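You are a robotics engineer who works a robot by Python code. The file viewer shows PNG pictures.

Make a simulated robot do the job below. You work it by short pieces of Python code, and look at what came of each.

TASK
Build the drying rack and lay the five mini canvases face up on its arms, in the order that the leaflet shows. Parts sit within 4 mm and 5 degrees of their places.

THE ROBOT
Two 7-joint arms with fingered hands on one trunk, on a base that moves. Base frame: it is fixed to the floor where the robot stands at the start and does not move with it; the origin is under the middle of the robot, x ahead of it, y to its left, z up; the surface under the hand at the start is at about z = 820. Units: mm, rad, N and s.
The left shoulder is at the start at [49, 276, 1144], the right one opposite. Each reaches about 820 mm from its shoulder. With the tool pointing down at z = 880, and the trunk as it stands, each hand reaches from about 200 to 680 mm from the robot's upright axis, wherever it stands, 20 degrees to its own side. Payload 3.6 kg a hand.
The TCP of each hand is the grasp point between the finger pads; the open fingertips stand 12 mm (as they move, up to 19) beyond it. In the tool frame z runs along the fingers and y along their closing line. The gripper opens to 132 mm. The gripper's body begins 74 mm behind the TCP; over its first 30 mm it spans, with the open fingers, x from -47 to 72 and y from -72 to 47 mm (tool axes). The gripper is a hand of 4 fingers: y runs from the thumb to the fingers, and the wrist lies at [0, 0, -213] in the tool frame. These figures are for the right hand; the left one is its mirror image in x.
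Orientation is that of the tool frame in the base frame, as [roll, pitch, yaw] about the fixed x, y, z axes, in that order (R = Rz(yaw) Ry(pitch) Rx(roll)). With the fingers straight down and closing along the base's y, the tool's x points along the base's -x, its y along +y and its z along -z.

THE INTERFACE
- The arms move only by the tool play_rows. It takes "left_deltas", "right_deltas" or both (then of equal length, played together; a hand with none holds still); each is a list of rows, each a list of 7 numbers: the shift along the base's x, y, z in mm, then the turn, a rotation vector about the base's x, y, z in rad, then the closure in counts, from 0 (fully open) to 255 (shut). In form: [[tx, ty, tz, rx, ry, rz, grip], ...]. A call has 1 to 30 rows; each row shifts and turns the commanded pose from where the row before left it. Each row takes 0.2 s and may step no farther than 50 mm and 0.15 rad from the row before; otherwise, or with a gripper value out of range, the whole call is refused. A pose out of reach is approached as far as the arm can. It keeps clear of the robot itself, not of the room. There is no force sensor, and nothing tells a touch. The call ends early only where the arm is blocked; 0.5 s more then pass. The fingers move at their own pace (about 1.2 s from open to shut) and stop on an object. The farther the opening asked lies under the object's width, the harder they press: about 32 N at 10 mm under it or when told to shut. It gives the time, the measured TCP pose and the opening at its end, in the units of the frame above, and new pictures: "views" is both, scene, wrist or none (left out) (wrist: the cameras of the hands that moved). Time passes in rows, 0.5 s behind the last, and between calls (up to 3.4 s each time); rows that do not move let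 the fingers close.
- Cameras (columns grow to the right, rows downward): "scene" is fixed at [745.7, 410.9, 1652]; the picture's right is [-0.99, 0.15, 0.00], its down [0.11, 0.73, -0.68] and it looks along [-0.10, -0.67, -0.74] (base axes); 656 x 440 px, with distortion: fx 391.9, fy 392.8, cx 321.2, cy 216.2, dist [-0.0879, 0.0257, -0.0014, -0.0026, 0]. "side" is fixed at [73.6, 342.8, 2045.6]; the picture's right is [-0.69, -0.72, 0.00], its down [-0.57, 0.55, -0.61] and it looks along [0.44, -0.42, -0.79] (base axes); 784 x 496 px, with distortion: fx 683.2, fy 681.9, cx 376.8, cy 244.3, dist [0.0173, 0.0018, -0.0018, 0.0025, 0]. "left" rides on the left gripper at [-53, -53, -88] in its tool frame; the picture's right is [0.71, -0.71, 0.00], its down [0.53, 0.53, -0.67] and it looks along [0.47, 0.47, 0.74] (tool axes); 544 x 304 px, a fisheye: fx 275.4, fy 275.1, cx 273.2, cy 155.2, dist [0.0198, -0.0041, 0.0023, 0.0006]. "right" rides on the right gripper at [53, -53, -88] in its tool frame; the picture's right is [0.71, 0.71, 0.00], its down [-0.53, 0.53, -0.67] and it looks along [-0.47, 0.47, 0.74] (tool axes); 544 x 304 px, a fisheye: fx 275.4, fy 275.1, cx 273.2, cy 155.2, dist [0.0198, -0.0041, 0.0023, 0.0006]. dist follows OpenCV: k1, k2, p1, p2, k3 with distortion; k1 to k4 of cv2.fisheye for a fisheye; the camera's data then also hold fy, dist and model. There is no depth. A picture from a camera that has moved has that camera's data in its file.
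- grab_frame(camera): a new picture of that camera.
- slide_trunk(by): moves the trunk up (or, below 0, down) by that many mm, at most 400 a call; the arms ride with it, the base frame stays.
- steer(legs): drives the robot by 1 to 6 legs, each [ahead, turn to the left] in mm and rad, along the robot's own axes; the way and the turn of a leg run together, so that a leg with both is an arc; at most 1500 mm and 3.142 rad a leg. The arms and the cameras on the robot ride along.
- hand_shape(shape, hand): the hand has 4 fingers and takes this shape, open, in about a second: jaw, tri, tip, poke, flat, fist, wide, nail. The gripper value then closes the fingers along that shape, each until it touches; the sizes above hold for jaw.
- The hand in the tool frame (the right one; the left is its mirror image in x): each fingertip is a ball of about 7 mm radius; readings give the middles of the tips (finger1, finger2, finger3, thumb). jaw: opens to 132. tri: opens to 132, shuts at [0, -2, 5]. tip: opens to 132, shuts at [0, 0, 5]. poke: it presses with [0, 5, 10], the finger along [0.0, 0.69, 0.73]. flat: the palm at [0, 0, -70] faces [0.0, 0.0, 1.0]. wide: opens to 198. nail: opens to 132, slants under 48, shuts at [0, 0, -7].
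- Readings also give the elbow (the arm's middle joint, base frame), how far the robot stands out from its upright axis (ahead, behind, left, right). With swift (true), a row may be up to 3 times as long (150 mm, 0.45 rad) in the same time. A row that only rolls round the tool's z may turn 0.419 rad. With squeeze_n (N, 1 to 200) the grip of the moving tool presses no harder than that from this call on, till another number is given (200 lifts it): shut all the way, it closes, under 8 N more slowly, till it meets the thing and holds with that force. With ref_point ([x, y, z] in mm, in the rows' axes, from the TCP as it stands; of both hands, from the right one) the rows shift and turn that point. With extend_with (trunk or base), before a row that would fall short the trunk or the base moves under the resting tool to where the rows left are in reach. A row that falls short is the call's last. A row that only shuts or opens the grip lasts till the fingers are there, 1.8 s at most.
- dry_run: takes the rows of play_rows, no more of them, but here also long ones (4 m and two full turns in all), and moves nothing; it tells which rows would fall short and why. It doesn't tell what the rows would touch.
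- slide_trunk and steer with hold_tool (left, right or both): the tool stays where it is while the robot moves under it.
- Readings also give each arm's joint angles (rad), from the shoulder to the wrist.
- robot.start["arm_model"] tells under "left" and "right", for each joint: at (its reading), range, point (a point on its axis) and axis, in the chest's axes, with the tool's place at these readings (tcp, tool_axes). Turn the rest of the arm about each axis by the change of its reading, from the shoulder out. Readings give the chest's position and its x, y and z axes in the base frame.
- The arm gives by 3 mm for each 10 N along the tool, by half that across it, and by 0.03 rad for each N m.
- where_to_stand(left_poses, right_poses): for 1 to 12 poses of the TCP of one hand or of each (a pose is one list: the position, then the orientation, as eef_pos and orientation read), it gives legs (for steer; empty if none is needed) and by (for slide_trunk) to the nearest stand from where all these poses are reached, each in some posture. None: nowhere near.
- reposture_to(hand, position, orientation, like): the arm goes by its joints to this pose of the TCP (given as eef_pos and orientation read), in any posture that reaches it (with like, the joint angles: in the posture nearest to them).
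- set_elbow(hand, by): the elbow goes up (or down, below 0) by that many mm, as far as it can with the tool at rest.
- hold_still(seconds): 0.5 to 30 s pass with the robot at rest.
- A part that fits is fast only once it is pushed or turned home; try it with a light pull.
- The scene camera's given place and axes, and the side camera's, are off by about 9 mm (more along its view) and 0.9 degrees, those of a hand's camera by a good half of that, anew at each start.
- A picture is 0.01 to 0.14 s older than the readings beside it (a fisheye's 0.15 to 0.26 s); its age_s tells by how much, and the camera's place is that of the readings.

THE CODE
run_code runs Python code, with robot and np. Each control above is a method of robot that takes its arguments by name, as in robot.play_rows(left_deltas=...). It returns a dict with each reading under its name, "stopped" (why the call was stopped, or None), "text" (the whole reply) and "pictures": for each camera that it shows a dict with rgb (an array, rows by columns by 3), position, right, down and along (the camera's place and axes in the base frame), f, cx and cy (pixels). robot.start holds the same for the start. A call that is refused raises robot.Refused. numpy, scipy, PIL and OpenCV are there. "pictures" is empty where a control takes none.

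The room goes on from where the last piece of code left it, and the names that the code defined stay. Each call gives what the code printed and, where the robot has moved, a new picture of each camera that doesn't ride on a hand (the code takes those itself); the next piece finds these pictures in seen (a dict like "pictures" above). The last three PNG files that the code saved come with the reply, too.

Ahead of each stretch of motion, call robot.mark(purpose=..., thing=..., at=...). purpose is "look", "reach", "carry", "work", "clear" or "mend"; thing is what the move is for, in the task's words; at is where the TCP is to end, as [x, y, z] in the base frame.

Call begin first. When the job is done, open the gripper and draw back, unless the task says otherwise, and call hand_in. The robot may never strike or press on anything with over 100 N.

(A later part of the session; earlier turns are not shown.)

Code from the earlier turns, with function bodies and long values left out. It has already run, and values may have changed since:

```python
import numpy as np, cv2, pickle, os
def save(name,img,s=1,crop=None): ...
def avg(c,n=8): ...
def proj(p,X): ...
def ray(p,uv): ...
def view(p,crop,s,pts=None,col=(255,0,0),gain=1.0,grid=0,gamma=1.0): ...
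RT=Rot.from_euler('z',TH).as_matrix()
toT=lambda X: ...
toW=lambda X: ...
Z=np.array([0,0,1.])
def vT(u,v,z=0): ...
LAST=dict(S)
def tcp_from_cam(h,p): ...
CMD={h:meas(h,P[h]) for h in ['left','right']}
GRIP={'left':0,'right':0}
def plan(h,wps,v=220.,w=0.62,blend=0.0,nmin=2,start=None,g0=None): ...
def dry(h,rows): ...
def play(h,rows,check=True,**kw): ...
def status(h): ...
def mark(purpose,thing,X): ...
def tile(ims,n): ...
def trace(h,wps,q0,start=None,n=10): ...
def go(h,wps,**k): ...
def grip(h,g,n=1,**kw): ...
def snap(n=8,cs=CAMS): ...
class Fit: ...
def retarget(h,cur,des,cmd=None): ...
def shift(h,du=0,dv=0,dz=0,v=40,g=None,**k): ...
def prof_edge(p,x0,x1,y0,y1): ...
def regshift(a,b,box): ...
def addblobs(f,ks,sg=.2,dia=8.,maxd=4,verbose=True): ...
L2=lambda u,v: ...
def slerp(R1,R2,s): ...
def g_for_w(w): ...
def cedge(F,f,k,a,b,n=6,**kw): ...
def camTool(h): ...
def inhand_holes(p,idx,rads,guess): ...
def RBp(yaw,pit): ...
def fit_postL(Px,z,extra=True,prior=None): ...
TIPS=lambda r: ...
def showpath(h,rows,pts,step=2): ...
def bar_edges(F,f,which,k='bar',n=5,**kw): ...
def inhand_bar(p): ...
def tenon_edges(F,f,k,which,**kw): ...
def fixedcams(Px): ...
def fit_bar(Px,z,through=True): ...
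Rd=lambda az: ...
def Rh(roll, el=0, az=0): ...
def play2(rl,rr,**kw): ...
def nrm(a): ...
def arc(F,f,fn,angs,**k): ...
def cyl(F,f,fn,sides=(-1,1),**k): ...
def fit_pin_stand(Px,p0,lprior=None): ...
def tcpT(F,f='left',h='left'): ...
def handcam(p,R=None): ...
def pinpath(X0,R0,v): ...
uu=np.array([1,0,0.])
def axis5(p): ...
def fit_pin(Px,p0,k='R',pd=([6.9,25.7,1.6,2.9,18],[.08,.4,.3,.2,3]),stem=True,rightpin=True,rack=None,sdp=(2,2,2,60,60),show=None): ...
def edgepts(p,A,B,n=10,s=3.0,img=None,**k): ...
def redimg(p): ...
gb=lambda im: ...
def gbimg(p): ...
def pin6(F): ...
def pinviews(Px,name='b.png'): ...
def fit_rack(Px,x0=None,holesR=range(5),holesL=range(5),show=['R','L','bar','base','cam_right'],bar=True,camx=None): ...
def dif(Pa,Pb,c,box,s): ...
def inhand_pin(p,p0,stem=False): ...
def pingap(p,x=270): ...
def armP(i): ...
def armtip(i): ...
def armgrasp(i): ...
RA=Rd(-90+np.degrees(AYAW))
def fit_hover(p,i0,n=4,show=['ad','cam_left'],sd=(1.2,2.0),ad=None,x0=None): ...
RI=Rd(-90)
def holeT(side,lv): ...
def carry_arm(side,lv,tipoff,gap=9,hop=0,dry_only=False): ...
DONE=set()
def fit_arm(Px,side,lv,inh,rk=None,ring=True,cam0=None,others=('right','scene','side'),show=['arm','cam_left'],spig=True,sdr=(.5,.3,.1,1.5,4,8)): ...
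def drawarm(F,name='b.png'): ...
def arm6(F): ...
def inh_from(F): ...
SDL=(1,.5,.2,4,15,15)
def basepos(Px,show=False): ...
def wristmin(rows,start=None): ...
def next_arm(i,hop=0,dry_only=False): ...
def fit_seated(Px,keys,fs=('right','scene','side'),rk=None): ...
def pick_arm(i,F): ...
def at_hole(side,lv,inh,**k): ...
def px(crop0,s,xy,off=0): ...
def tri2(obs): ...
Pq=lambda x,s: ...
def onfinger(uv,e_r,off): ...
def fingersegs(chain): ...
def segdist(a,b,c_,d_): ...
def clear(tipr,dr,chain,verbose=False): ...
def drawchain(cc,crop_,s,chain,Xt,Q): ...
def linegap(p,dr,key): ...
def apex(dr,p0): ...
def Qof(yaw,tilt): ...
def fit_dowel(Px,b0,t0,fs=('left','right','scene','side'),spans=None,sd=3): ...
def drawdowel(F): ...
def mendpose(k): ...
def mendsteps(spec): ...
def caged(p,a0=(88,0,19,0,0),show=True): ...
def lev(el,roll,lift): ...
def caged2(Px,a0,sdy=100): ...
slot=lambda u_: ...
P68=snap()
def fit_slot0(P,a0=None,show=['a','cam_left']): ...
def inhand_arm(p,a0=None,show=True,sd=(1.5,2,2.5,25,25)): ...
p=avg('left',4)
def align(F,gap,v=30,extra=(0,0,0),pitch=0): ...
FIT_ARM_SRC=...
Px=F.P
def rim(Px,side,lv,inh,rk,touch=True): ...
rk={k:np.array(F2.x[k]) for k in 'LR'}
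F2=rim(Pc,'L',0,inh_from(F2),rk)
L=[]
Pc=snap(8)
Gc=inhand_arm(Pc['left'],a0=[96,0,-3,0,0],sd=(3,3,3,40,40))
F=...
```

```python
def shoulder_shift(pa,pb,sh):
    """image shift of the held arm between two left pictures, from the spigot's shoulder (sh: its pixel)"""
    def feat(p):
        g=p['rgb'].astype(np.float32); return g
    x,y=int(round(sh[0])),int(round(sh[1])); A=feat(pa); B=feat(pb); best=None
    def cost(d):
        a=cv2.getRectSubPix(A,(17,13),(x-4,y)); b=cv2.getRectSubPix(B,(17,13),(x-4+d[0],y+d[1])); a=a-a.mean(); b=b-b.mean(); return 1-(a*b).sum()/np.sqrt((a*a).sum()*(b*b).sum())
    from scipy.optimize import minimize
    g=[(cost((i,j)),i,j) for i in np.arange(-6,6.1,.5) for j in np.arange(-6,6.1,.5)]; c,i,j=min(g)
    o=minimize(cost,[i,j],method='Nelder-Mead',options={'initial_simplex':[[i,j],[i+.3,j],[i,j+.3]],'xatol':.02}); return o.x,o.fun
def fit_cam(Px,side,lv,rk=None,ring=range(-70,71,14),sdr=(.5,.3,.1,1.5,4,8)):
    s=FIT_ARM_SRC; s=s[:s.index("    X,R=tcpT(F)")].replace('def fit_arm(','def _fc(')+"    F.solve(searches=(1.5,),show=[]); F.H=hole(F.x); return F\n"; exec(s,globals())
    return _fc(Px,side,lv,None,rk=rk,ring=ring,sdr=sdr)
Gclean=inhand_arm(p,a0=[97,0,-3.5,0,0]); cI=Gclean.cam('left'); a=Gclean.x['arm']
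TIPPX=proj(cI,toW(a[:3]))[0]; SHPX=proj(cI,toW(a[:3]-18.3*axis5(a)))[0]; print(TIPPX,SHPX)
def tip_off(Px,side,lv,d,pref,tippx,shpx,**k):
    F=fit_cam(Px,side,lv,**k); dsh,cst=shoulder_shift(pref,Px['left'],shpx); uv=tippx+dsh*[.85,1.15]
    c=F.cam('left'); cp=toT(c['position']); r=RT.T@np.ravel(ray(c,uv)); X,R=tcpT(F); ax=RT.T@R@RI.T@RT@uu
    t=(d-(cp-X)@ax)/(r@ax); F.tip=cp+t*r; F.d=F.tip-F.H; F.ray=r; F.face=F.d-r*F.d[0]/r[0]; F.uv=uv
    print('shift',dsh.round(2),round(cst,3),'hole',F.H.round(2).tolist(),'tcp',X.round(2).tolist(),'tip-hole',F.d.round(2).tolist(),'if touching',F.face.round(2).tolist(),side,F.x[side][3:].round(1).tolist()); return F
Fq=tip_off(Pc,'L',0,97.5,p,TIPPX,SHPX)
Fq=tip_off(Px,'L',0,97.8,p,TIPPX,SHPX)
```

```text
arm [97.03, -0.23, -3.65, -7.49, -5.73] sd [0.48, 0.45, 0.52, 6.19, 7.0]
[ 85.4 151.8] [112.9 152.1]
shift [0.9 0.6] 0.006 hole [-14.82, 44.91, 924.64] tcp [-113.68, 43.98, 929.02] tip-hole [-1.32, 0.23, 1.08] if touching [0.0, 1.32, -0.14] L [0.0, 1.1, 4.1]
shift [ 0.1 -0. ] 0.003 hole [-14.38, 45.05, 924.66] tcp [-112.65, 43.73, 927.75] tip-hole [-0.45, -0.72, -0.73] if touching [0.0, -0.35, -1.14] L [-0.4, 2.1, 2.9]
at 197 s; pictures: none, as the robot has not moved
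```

```python
X0,R0=CMD['left']; mark('work','the second arm',X0+vT(27,0,0))
go('left',[(X0+vT(.8,-.6,-.4),R0,255,5),(X0+vT(2.8,.1,-1.4),R0,255,4),(X0+vT(6,-.1,-1.1),R0,255,10)]); status('left')
Pc=snap(8); rk={k:np.array(Fq.x[k]) for k in 'LR'}
Fq=tip_off(Pc,'L',0,97.2,p,TIPPX,SHPX,sdr=SDL)
save('c.png',tile([Fq.draw('left',(65,135,125,175),14),view(Pc['left'],(65,135,125,175),14,gamma=.6)],2))
```

```text
t=198.8 left cmd [-106.2   42.8  928. ] meas-cmd [-1.2  1.5 -0.6] mrad [ 2.3 -1.1  5. ] w 17.5 q [0.74, 0.68, -0.7, 1.57, -2.16, 1.72, -0.88] elbow [-159.9  327.3 1118.3]
shift [1.2 1. ] 0.013 hole [-14.72, 45.11, 924.69] tcp [-108.23, 44.17, 927.05] tip-hole [3.72, 0.36, -0.79] if touching [0.0, -2.72, 2.67] L [-2.4, 4.6, 5.8]
at 199 s; pictures: scene, side, c.png
```

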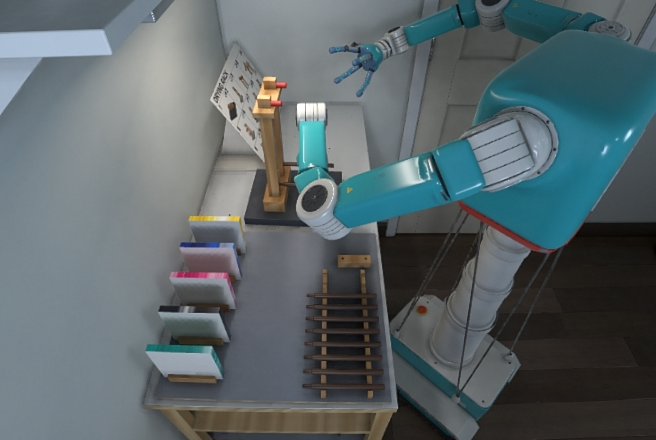

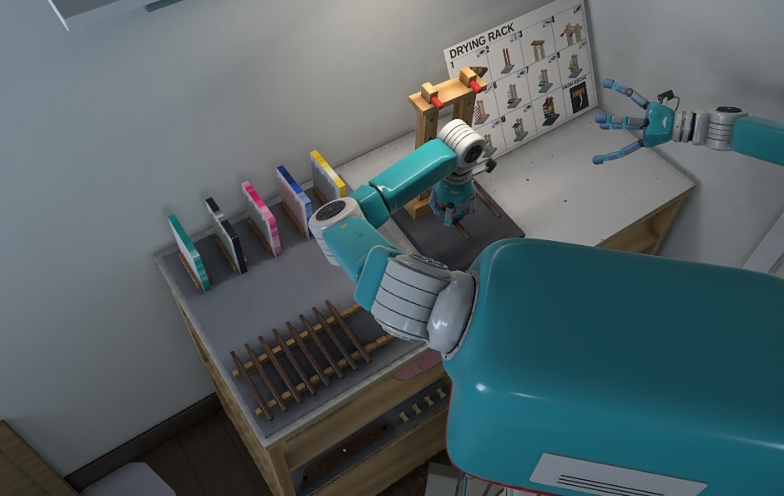

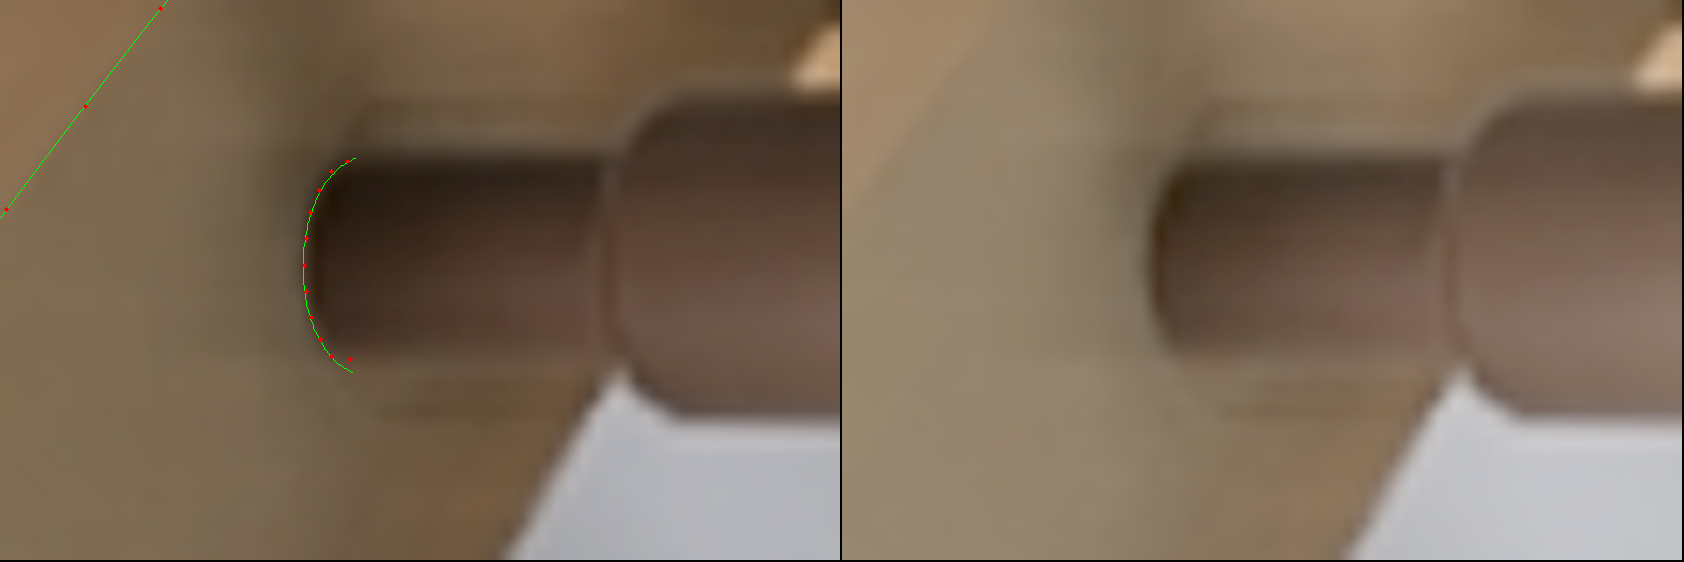

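```python
def press(du,tip,pitch=10,dz=.3,v=25,sq=18):
    X,R=retarget('left',np.r_[tip,0,0,0],np.r_[tip+[du,0,dz],0,pitch,0]); go('left',[(X,R,255)],v=v,squeeze_n=sq); status('left')
press(20,Fq.tip)
Pc=snap(8); rk={k:np.array(Fq.x[k])+[0,0,0,0,15,0] for k in 'LR'}
F=fit_arm(Pc,'L',0,np.array([96,0,-3,0,0.]),rk=rk,ring=False,spig=False,sdr=SDL); print(inh_from(F).round(1)); drawarm(F)
save('c.png',view(Pc['left'],(65,125,145,180),12,gamma=.6))
```

```text
t=200.3 left cmd [-86.2  42.8 929.3] meas-cmd [-5.4  1.8 -0.5] mrad [ 3.2  3.1 -3. ] w 17.7 q [0.75, 0.68, -0.67, 1.5, -2.15, 1.71, -0.95] elbow [-158.2  324.4 1119.4]
  arm [3.02, 44.24, 925.49, -5.94, -5.35] sd [0.71, 0.62, 0.48, 4.58, 4.61]
  cam_left [0.37, 0.16, -0.24, -1.19, 1.73, -1.94] sd [0.65, 0.44, 0.38, 2.54, 2.53, 2.4]
hole [-13.1, 44.97, 924.94] tip-hole [16.12, -0.73, 0.55] (pred [16.34, -0.5, 0.01] ) tcp [-92.7, 44.3, 928.5] L [0.4, 44.8, 849.8, -3.0, 20.5, 6.1]
[95.7 -0.  -2.5 -5.3  0.5]
at 200 s; pictures: scene, side, b.png, a.png, c.png
```

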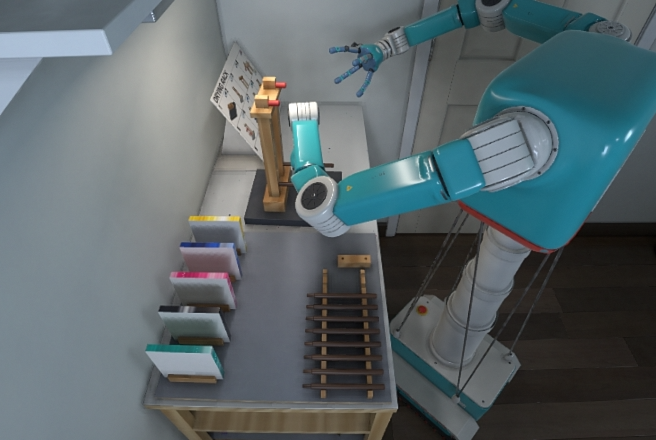

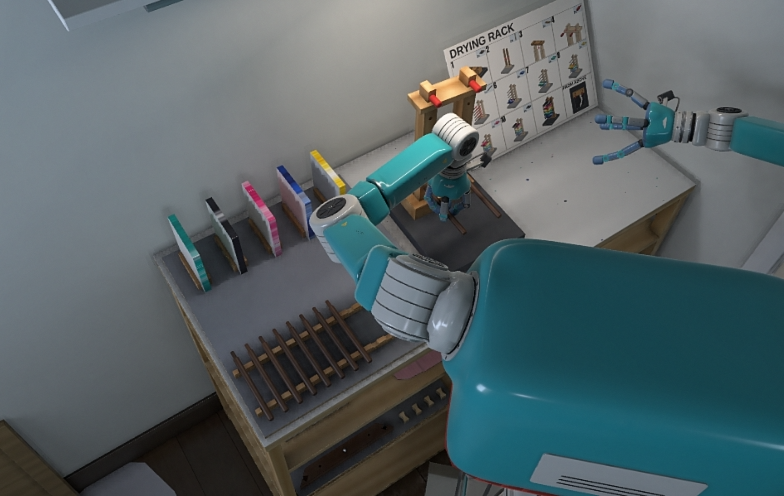

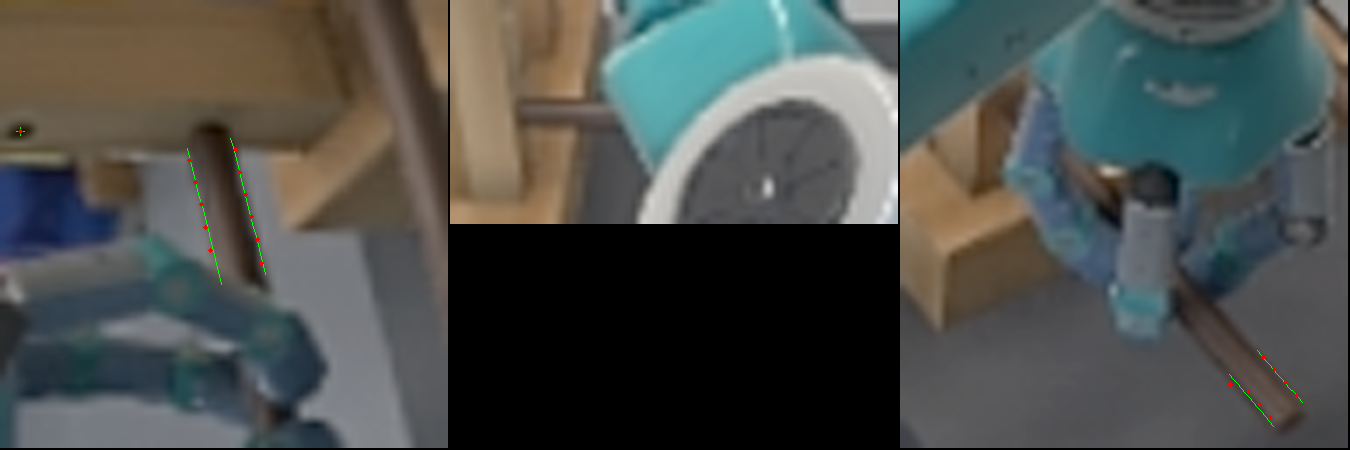

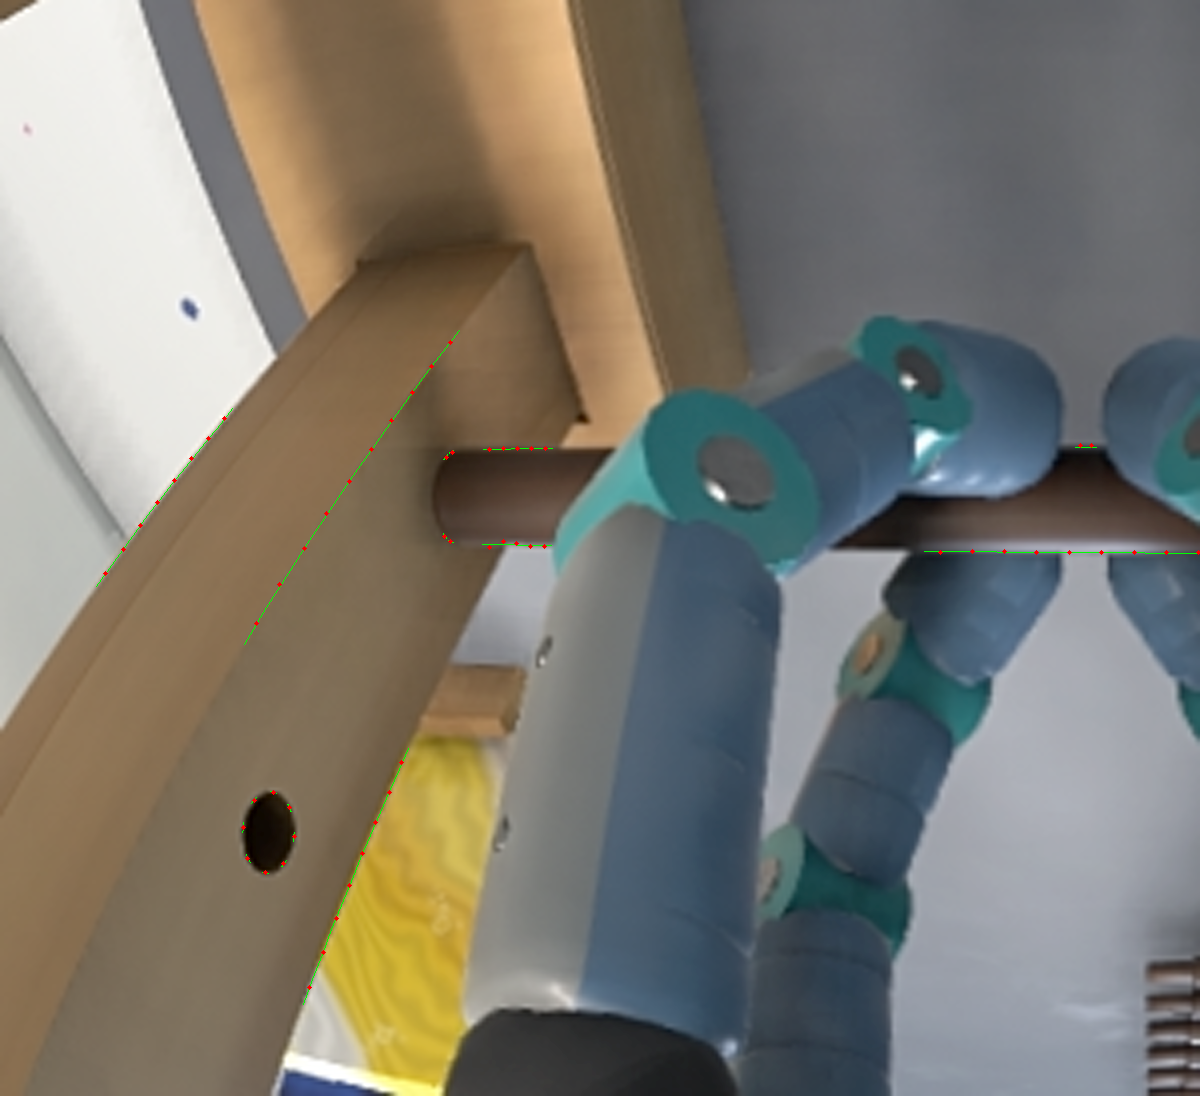

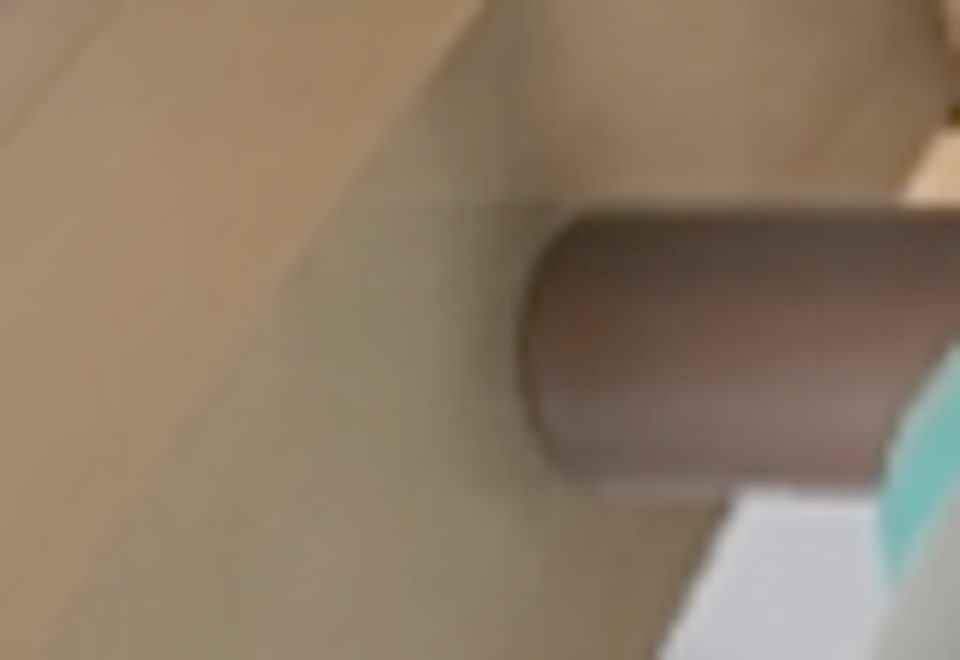

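```python
shift('left',3.5,0,0,v=15); status('left')
Pc=snap(8); rk={k:np.array(F.x[k]) for k in 'LR'}
F=fit_arm(Pc,'L',0,inh_from(F),rk=rk,ring=False,spig=False,sdr=SDL); print(inh_from(F).round(1))
print(basepos(Pc).x['b'])
save('c.png',view(Pc['left'],(65,125,145,180),12,gamma=.6))
```

```text
t=201.1 left cmd [-82.7  42.8 929.3] meas-cmd [-8.2  1.6 -0.9] mrad [ 5.2  7.7 -5.2] w 17.7 q [0.76, 0.68, -0.68, 1.49, -2.15, 1.71, -0.95] elbow [-159.7  323.2 1121.8]
  arm [4.26, 44.26, 925.33, -0.87, -3.4] sd [0.71, 0.62, 0.47, 4.51, 4.56]
  cam_left [0.16, -0.14, -0.22, -0.34, 0.17, -1.3] sd [0.65, 0.43, 0.37, 2.55, 2.52, 2.4]
hole [-13.09, 44.96, 924.97] tip-hole [17.35, -0.7, 0.36] (pred [17.33, -1.22, -0.39] ) tcp [-91.4, 44.0, 928.0] L [0.3, 44.8, 849.9, -3.3, 22.0, 2.8]
[95.7  0.7 -1.8  3.7  6. ]
[ 0.5  0.6 -1.2]
at 201 s; pictures: scene, side, c.png
```

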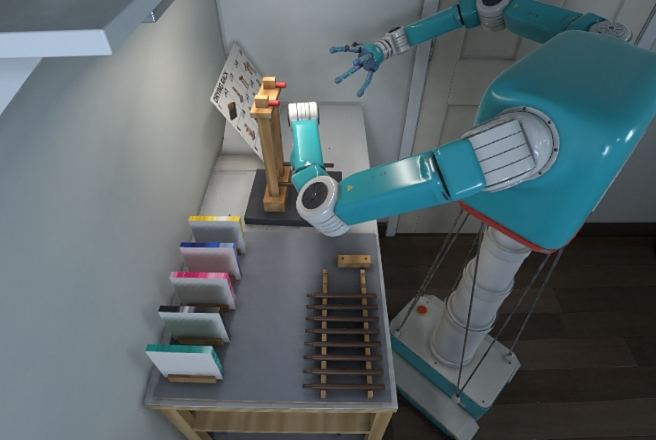

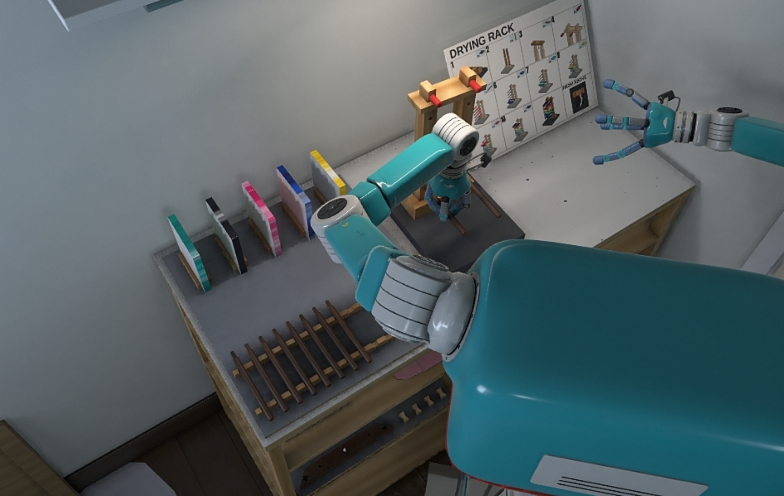

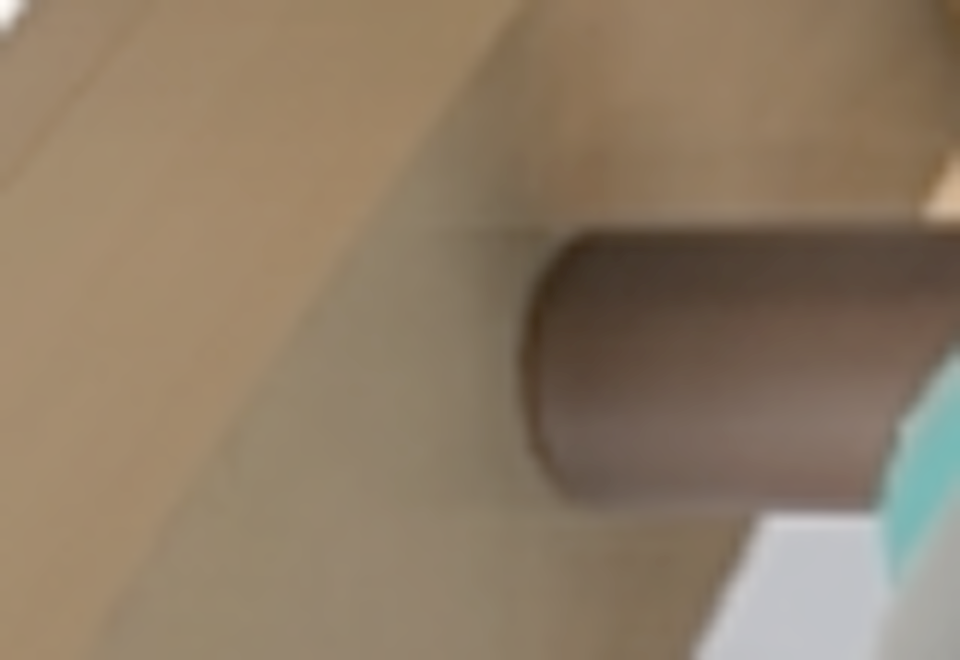

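```python
tip=F.tip.copy()
X,R=retarget('left',np.r_[tip,0,10,0],np.r_[tip+[-13,0,-.6],0,0,0]); go('left',[(X,R,255)],v=25); status('left')
Pc=snap(8); rk={k:np.array(F.x[k])*[1,1,1,0,0,1] for k in 'LR'}
F=fit_arm(Pc,'L',0,np.array([97,0,-3,0,0.]),rk=rk,ring=False,spig=False,sdr=SDL); print(inh_from(F).round(1))
print(basepos(Pc).x['b'],basepos(P68).x['b'],basepos(Px).x['b'])
save('c.png',view(Pc['left'],(65,125,145,180),12,gamma=.6))
```

```text
t=202.3 left cmd [-95.7  42.8 927.8] meas-cmd [2.  2.1 0. ] mrad [ 5.3 -0.4 -0.3] w 17.3 q [0.75, 0.68, -0.68, 1.53, -2.17, 1.72, -0.92] elbow [-159.1  326.4 1119.7]
  arm [2.68, 44.63, 925.09, -4.29, 10.59] sd [0.71, 0.62, 0.47, 4.52, 4.59]
  cam_left [-0.72, -1.3, -0.03, -2.17, 1.34, -0.89] sd [0.65, 0.44, 0.37, 2.55, 2.52, 2.42]
hole [-15.01, 44.88, 924.61] tip-hole [17.69, -0.25, 0.48] (pred [17.9, -0.08, -0.29] ) tcp [-93.9, 44.7, 926.6] L [0.4, 44.7, 849.9, -3.2, -5.4, 4.2]
[96.5 -0.1 -2.2 -4.9  2.7]
[0.1 0.6 1.9] [-0.2  0.1  1.1] [ 0.4 -0.1  4.5]
at 202 s; pictures: scene, side, c.png
```

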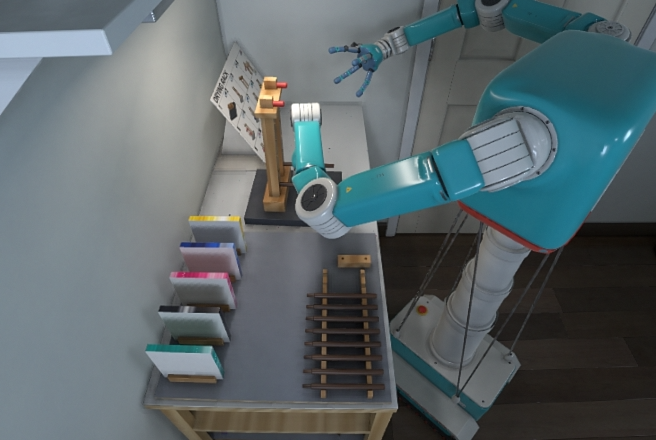

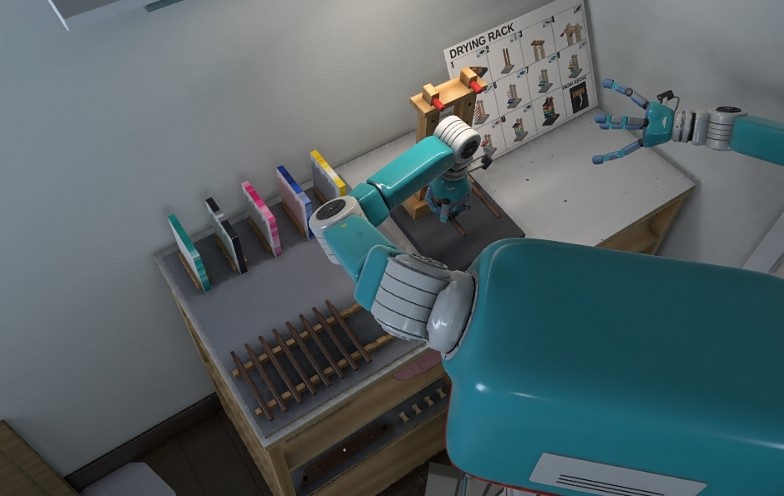

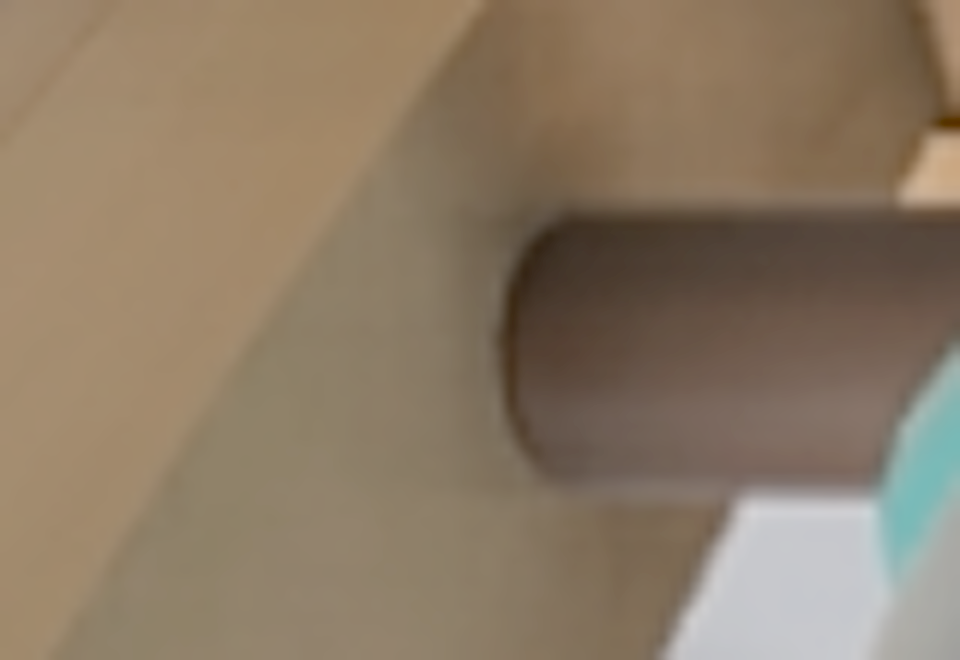

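```python
DONE.add(('L',0)); DG=100.
next_arm(2,dry_only=True)
trace('left',[('up',CMD['left'][0]+Z*30,RI),('s2',toW(armgrasp(2)+[0,0,29]),RA),('g2',toW(armgrasp(2)),RA)],LAST['left_joint angles'])
next_arm(2)
Ph=snap(6); Fh=fit_hover(Ph['left'],2); save('a.png',Fh.draw('left',(0,30,544,304),3))
Fs=fit_seated(Ph,[('R',0),('L',0)])
```

```text
12 every row is in reach 290
0 [[-96.0, 43.0, 928.0]]
1 [[-96.0, 43.0, 932.0]]
2 [[-99.0, 47.0, 946.0]]
3 [[-107.0, 70.0, 957.0]]
4 [[-122.0, 113.0, 956.0]]
5 [[-138.0, 157.0, 948.0]]
6 [[-155.0, 201.0, 936.0]]
7 [[-172.0, 245.0, 924.0]]
8 [[-189.0, 289.0, 913.0]]
9 [[-202.0, 321.0, 901.0]]
10 [[-209.0, 338.0, 889.0]]
11 [[-212.0, 345.0, 882.0]]
12 [[-213.0, 347.0, 880.0]]
up       [0.78, 0.7, -0.65, 1.57, -2.13, 1.78, -0.9] err 0.0 0.0 minmargin 0.23 elbow [-152.8  323.2 1127. ]
s2       [-0.34, 1.33, -0.33, 2.33, -2.21, 1.27, -0.83] err 0.0 0.0 minmargin 0.18 elbow [-260.3  614.9 1193.6]
g2       [-0.32, 1.26, -0.4, 2.26, -2.28, 1.25, -0.86] err 0.0 0.0 minmargin 0.19 elbow [-267.   611.1 1171.2]
t=206.9 left cmd [-213.1  347.2  879.8] meas-cmd [-1.1  0.8 -0.7] mrad [ 3.9 -5.  -2.2] w 28.2 q [-0.28, 1.4, -0.43, 2.33, -2.21, 1.21, -0.77] elbow [-246.5  608.9 1212. ]
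  ad [5.81, 3.91, 167.0, 18.3] sd [0.04, 0.07, 1.0, 0.4]
  cam_left [-0.68, -0.12, 1.24, 1.12, -0.21, -0.93] sd [0.51, 0.3, 0.38, 1.76, 1.88, 0.94]
tcp - grasp [0.09, 0.76, 27.02] rot [1.9, -6.3, -1.5]
  R [0.08, -44.96, 849.83, 0.37, -1.58, -1.56] sd [0.55, 0.33, 0.17, 3.02, 3.36, 8.7]
  L [0.27, 45.07, 849.83, 0.04, -0.48, -1.23] sd [0.57, 0.35, 0.17, 3.32, 3.99, 12.77]
  R0 [-0.02, -3.11, 3.12] sd [0.9, 9.79, 3.72]
  L0 [0.76, -4.38, 13.85] sd [0.89, 14.04, 4.02]
at 207 s; pictures: scene, side, a.png
```

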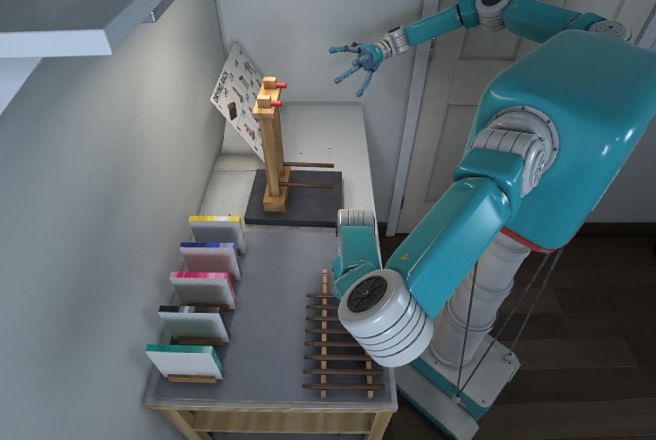

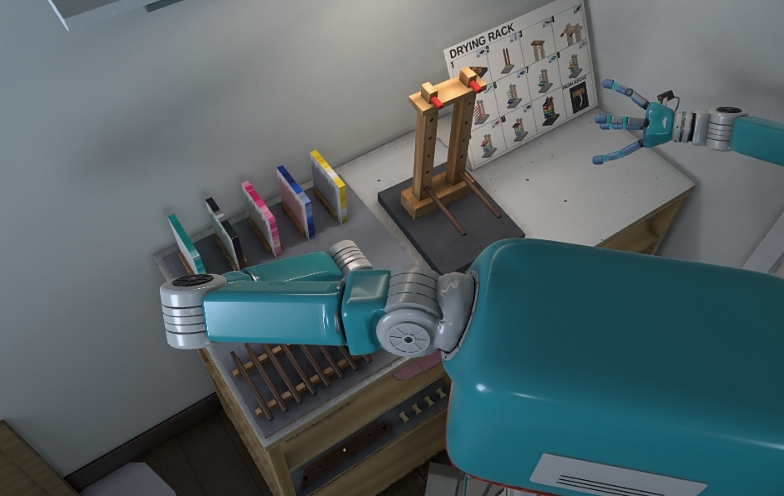

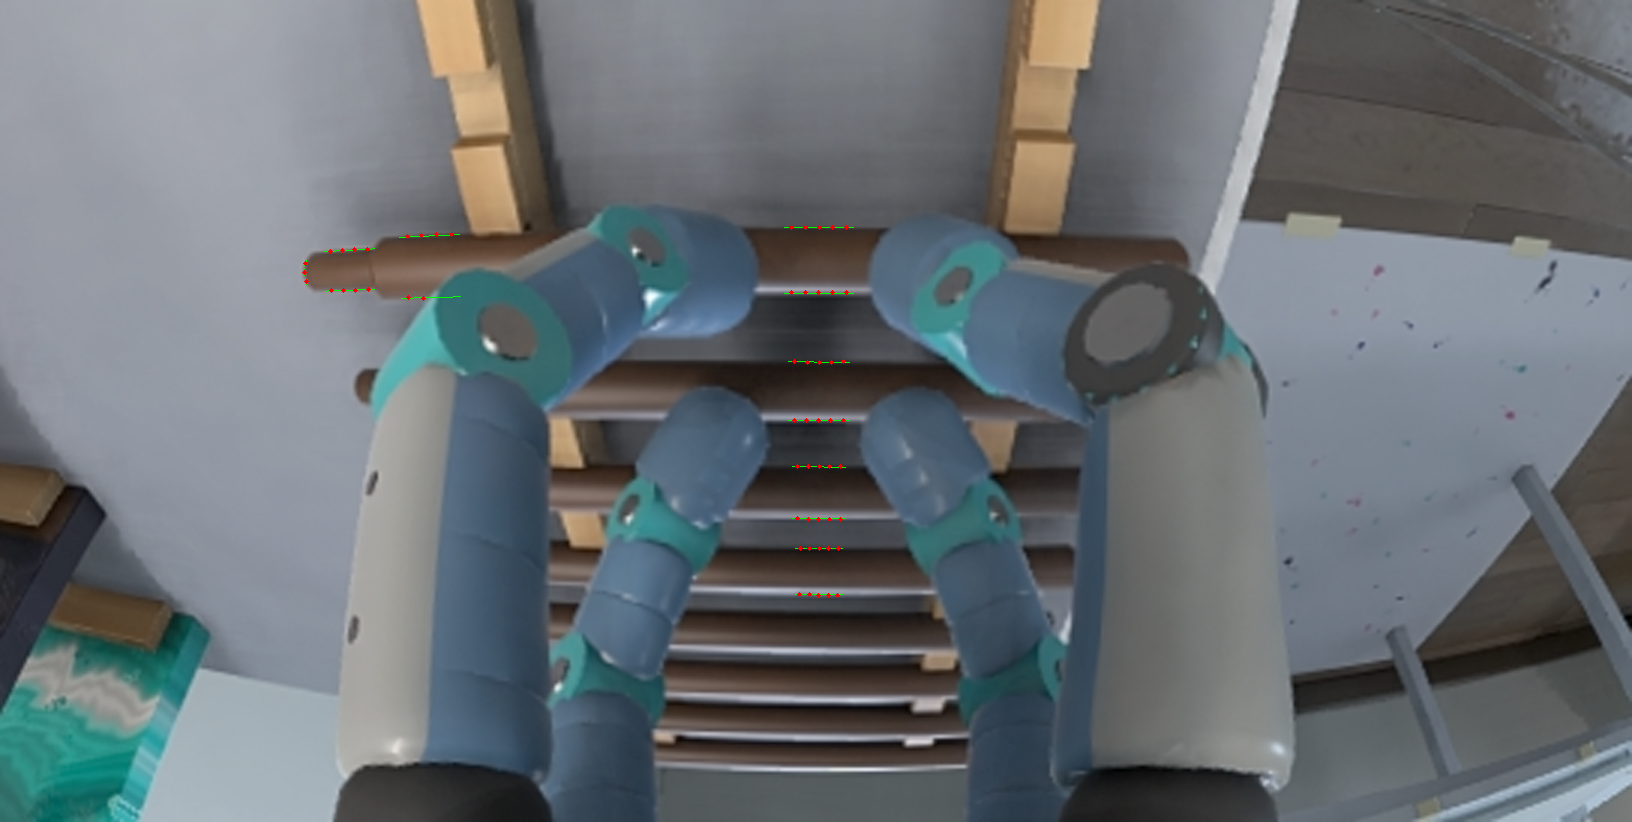

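```python
def pick_arm(i,F):
    X0,R0=CMD['left']; off=F.off
    go('left',[(X0+vT(-off[0]*.5,-off[1]*.9,-off[2]+.2),RA,GRIP['left'])],v=70)
    P=avg('left',4); Fh=fit_hover(P,i,n=3,show=[])
    assert abs(Fh.off[1])<1.7 and abs(Fh.off[2])<1.8,'off centre'
    G0=inhand_arm(P)
    grip('left',255,squeeze_n=8); status('left'); P2_=avg('left',6); G=inhand_arm(P2_); G.p=P2_
    assert 15<LAST['left_gripper_width']<22 and abs(G.x['arm'][1])<4 and abs(G.x['arm'][2]+3)<3.5,'odd grip'
    return G
G=pick_arm(2,Fh); save('a.png',G.draw('left',(60,80,440,240),4))
```

```text
tcp - grasp [0.45, -0.38, 1.14] rot [4.3, -6.2, -0.4]
  arm [99.41, 0.5, -6.13, 17.74, -26.67] sd [0.53, 0.49, 0.58, 7.42, 8.53]
t=209.5 left cmd [-213.1  346.5  853. ] meas-cmd [-1.3  0.9 -0.5] mrad [ 4.6 -4.7 -1.7] w 16.4 q [-0.26, 1.32, -0.49, 2.27, -2.27, 1.21, -0.8] elbow [-252.4  605.6 1188.6]
  arm [100.35, 2.03, -5.17, 6.91, -14.12] sd [0.55, 0.52, 0.59, 7.76, 8.59]
at 210 s; pictures: scene, side, a.png
```

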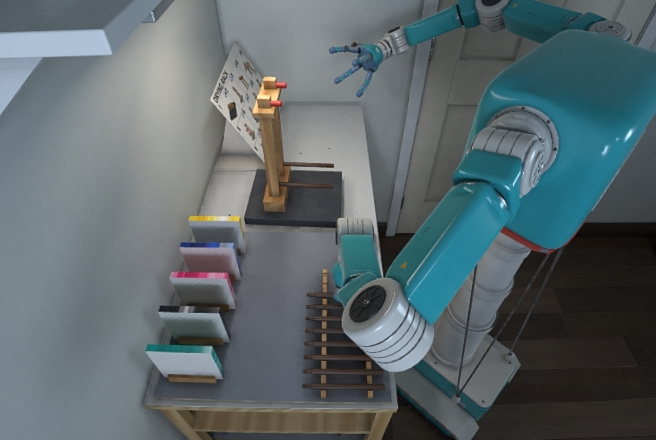

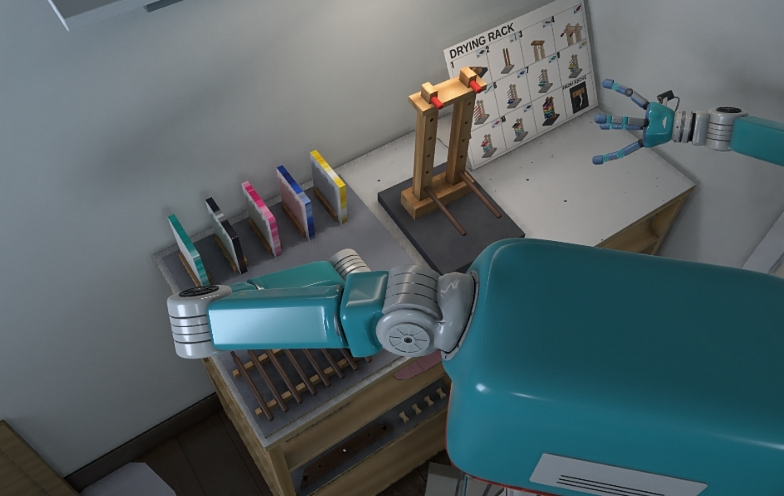

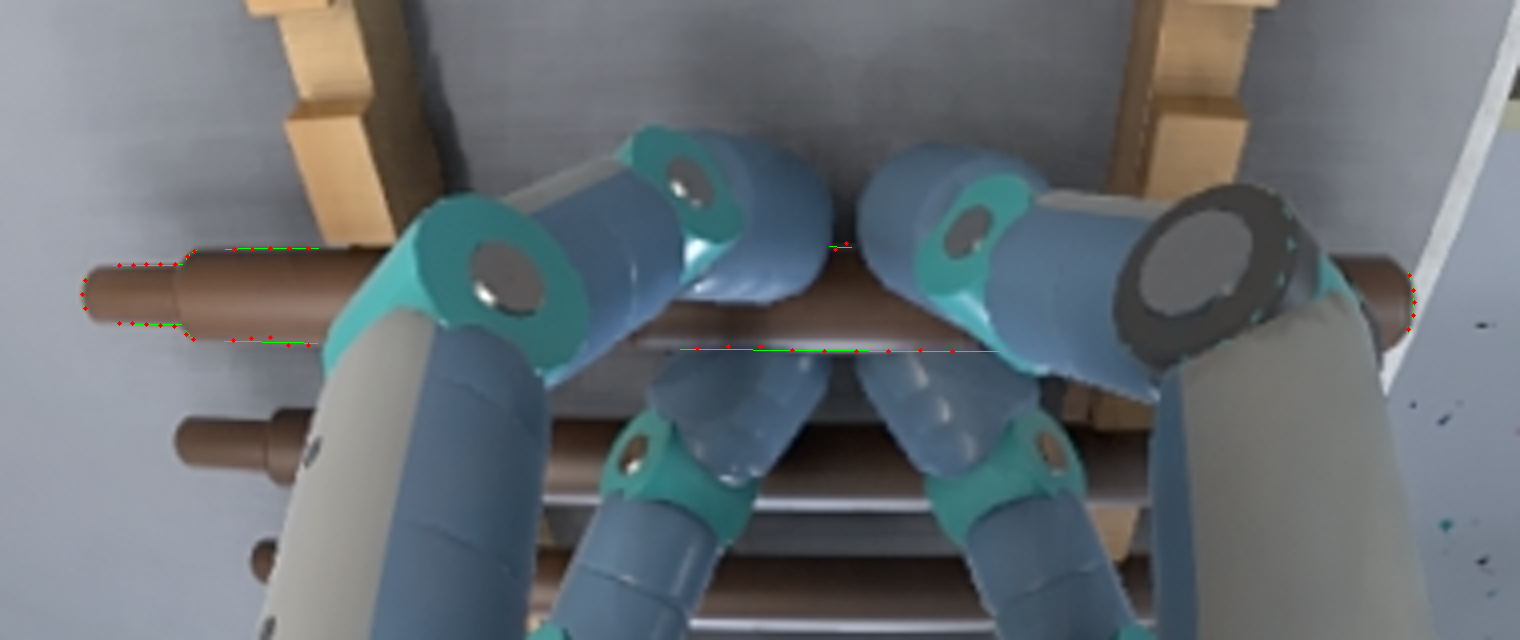

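```python
def carry_arm(side,lv,tipoff,gap=5,dry_only=False,rot=None):
    X0,R0=CMD['left']; x0=toT(X0); end=holeT(side,lv)-[gap,0,0]-tipoff; z=end[2]; RE=RI if rot is None else rot
    wp=[(X0+Z*28,R0,255,110)]
    if z>960: wp.append((toW([x0[0]+45,x0[1]-(x0[1]-end[1])*.3,900+.45*(z-900)]),slerp(R0,RE,.4),255))
    wp+=[(toW([end[0]-24,115 if side=='L' else 100,z+3]),RE,255),(toW([end[0]-13,end[1]+1,z]),RE,255,170),(toW(end),RE,255,24)]
    rows=plan('left',wp,v=250,blend=.1)
    if dry_only: print(len(rows),dry('left',rows),wristmin(rows)); showpath('left',rows,np.array([[0,0,0]]),1); return
    mark('carry','an arm',toW(holeT(side,lv)+[18,0,0]-tipoff)); play('left',rows); status('left')
    assert 14.5<LAST['left_gripper_width']<22
def px_of(G):
    cI=G.cam('left'); a=G.x['arm']; return proj(cI,toW(a[:3]))[0],proj(cI,toW(a[:3]-18.3*axis5(a)))[0]
BIAS=np.array([-2,1.4,-.9])
tipoff=G.x['arm'][:3]+BIAS
carry_arm('R',1,tipoff,gap=6,dry_only=True)
carry_arm('R',1,tipoff,gap=6)
Pc=snap(8); G2=inhand_arm(Pc['left'],a0=G.x['arm']); TP,SP=px_of(G)
Fq=tip_off(Pc,'R',1,G.x['arm'][0],G.p,TP,SP,ring=range(-110,111,20))
F=fit_arm(Pc,'R',1,G2.x['arm'],ring=range(-110,111,20)); print(inh_from(F).round(1)); drawarm(F)
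```

```text
16 every row is in reach 295
0 [[-213.0, 346.0, 853.0]]
1 [[-213.0, 346.0, 858.0]]
2 [[-211.0, 342.0, 874.0]]
3 [[-202.0, 316.0, 894.0]]
4 [[-186.0, 275.0, 914.0]]
5 [[-171.0, 231.0, 934.0]]
6 [[-160.0, 186.0, 952.0]]
7 [[-151.0, 140.0, 969.0]]
8 [[-144.0, 98.0, 980.0]]
9 [[-140.0, 61.0, 983.0]]
10 [[-138.0, 28.0, 982.0]]
11 [[-135.0, -6.0, 981.0]]
12 [[-132.0, -35.0, 981.0]]
13 [[-128.0, -47.0, 981.0]]
14 [[-123.0, -48.0, 981.0]]
15 [[-120.0, -48.0, 981.0]]
16 [[-119.0, -48.0, 981.0]]
t=213.8 left cmd [-118.9  -48.4  980.5] meas-cmd [-0.1  0.7  0.4] mrad [ 2.5 -0.5 -0.9] w 15.9 q [1.05, 0.56, -0.87, 1.32, -2.02, 1.69, -0.81] elbow [-154.8  240.5 1172.4]
  arm [100.24, 0.81, -5.43, 8.4, -21.87] sd [0.55, 0.52, 0.6, 7.86, 8.67]
shift [-0.4 -1.9] 0.017 hole [-14.7, -44.82, 974.48] tcp [-120.37, -47.53, 979.93] tip-hole [-5.32, -1.6, -0.05] if touching [0.0, 2.69, -4.98] R [-0.7, 1.7, 4.7]
  arm [-20.53, -46.79, 975.03, 2.99, -11.19] sd [0.34, 0.36, 0.35, 3.89, 3.91]
  cam_left [1.11, -0.62, 0.98, -1.1, -1.37, -2.09] sd [0.43, 0.38, 0.29, 1.91, 2.16, 1.88]
hole [-14.82, -44.83, 974.45] tip-hole [-5.71, -1.96, 0.58] (pred [-5.28, -1.66, 0.26] ) tcp [-120.3, -47.3, 979.7] R [0.0, -44.9, 849.8, -0.6, 1.1, 3.9]
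[ 99.8   0.4  -5.    2.4 -14.2]
at 214 s; pictures: scene, side, b.png, a.png
```

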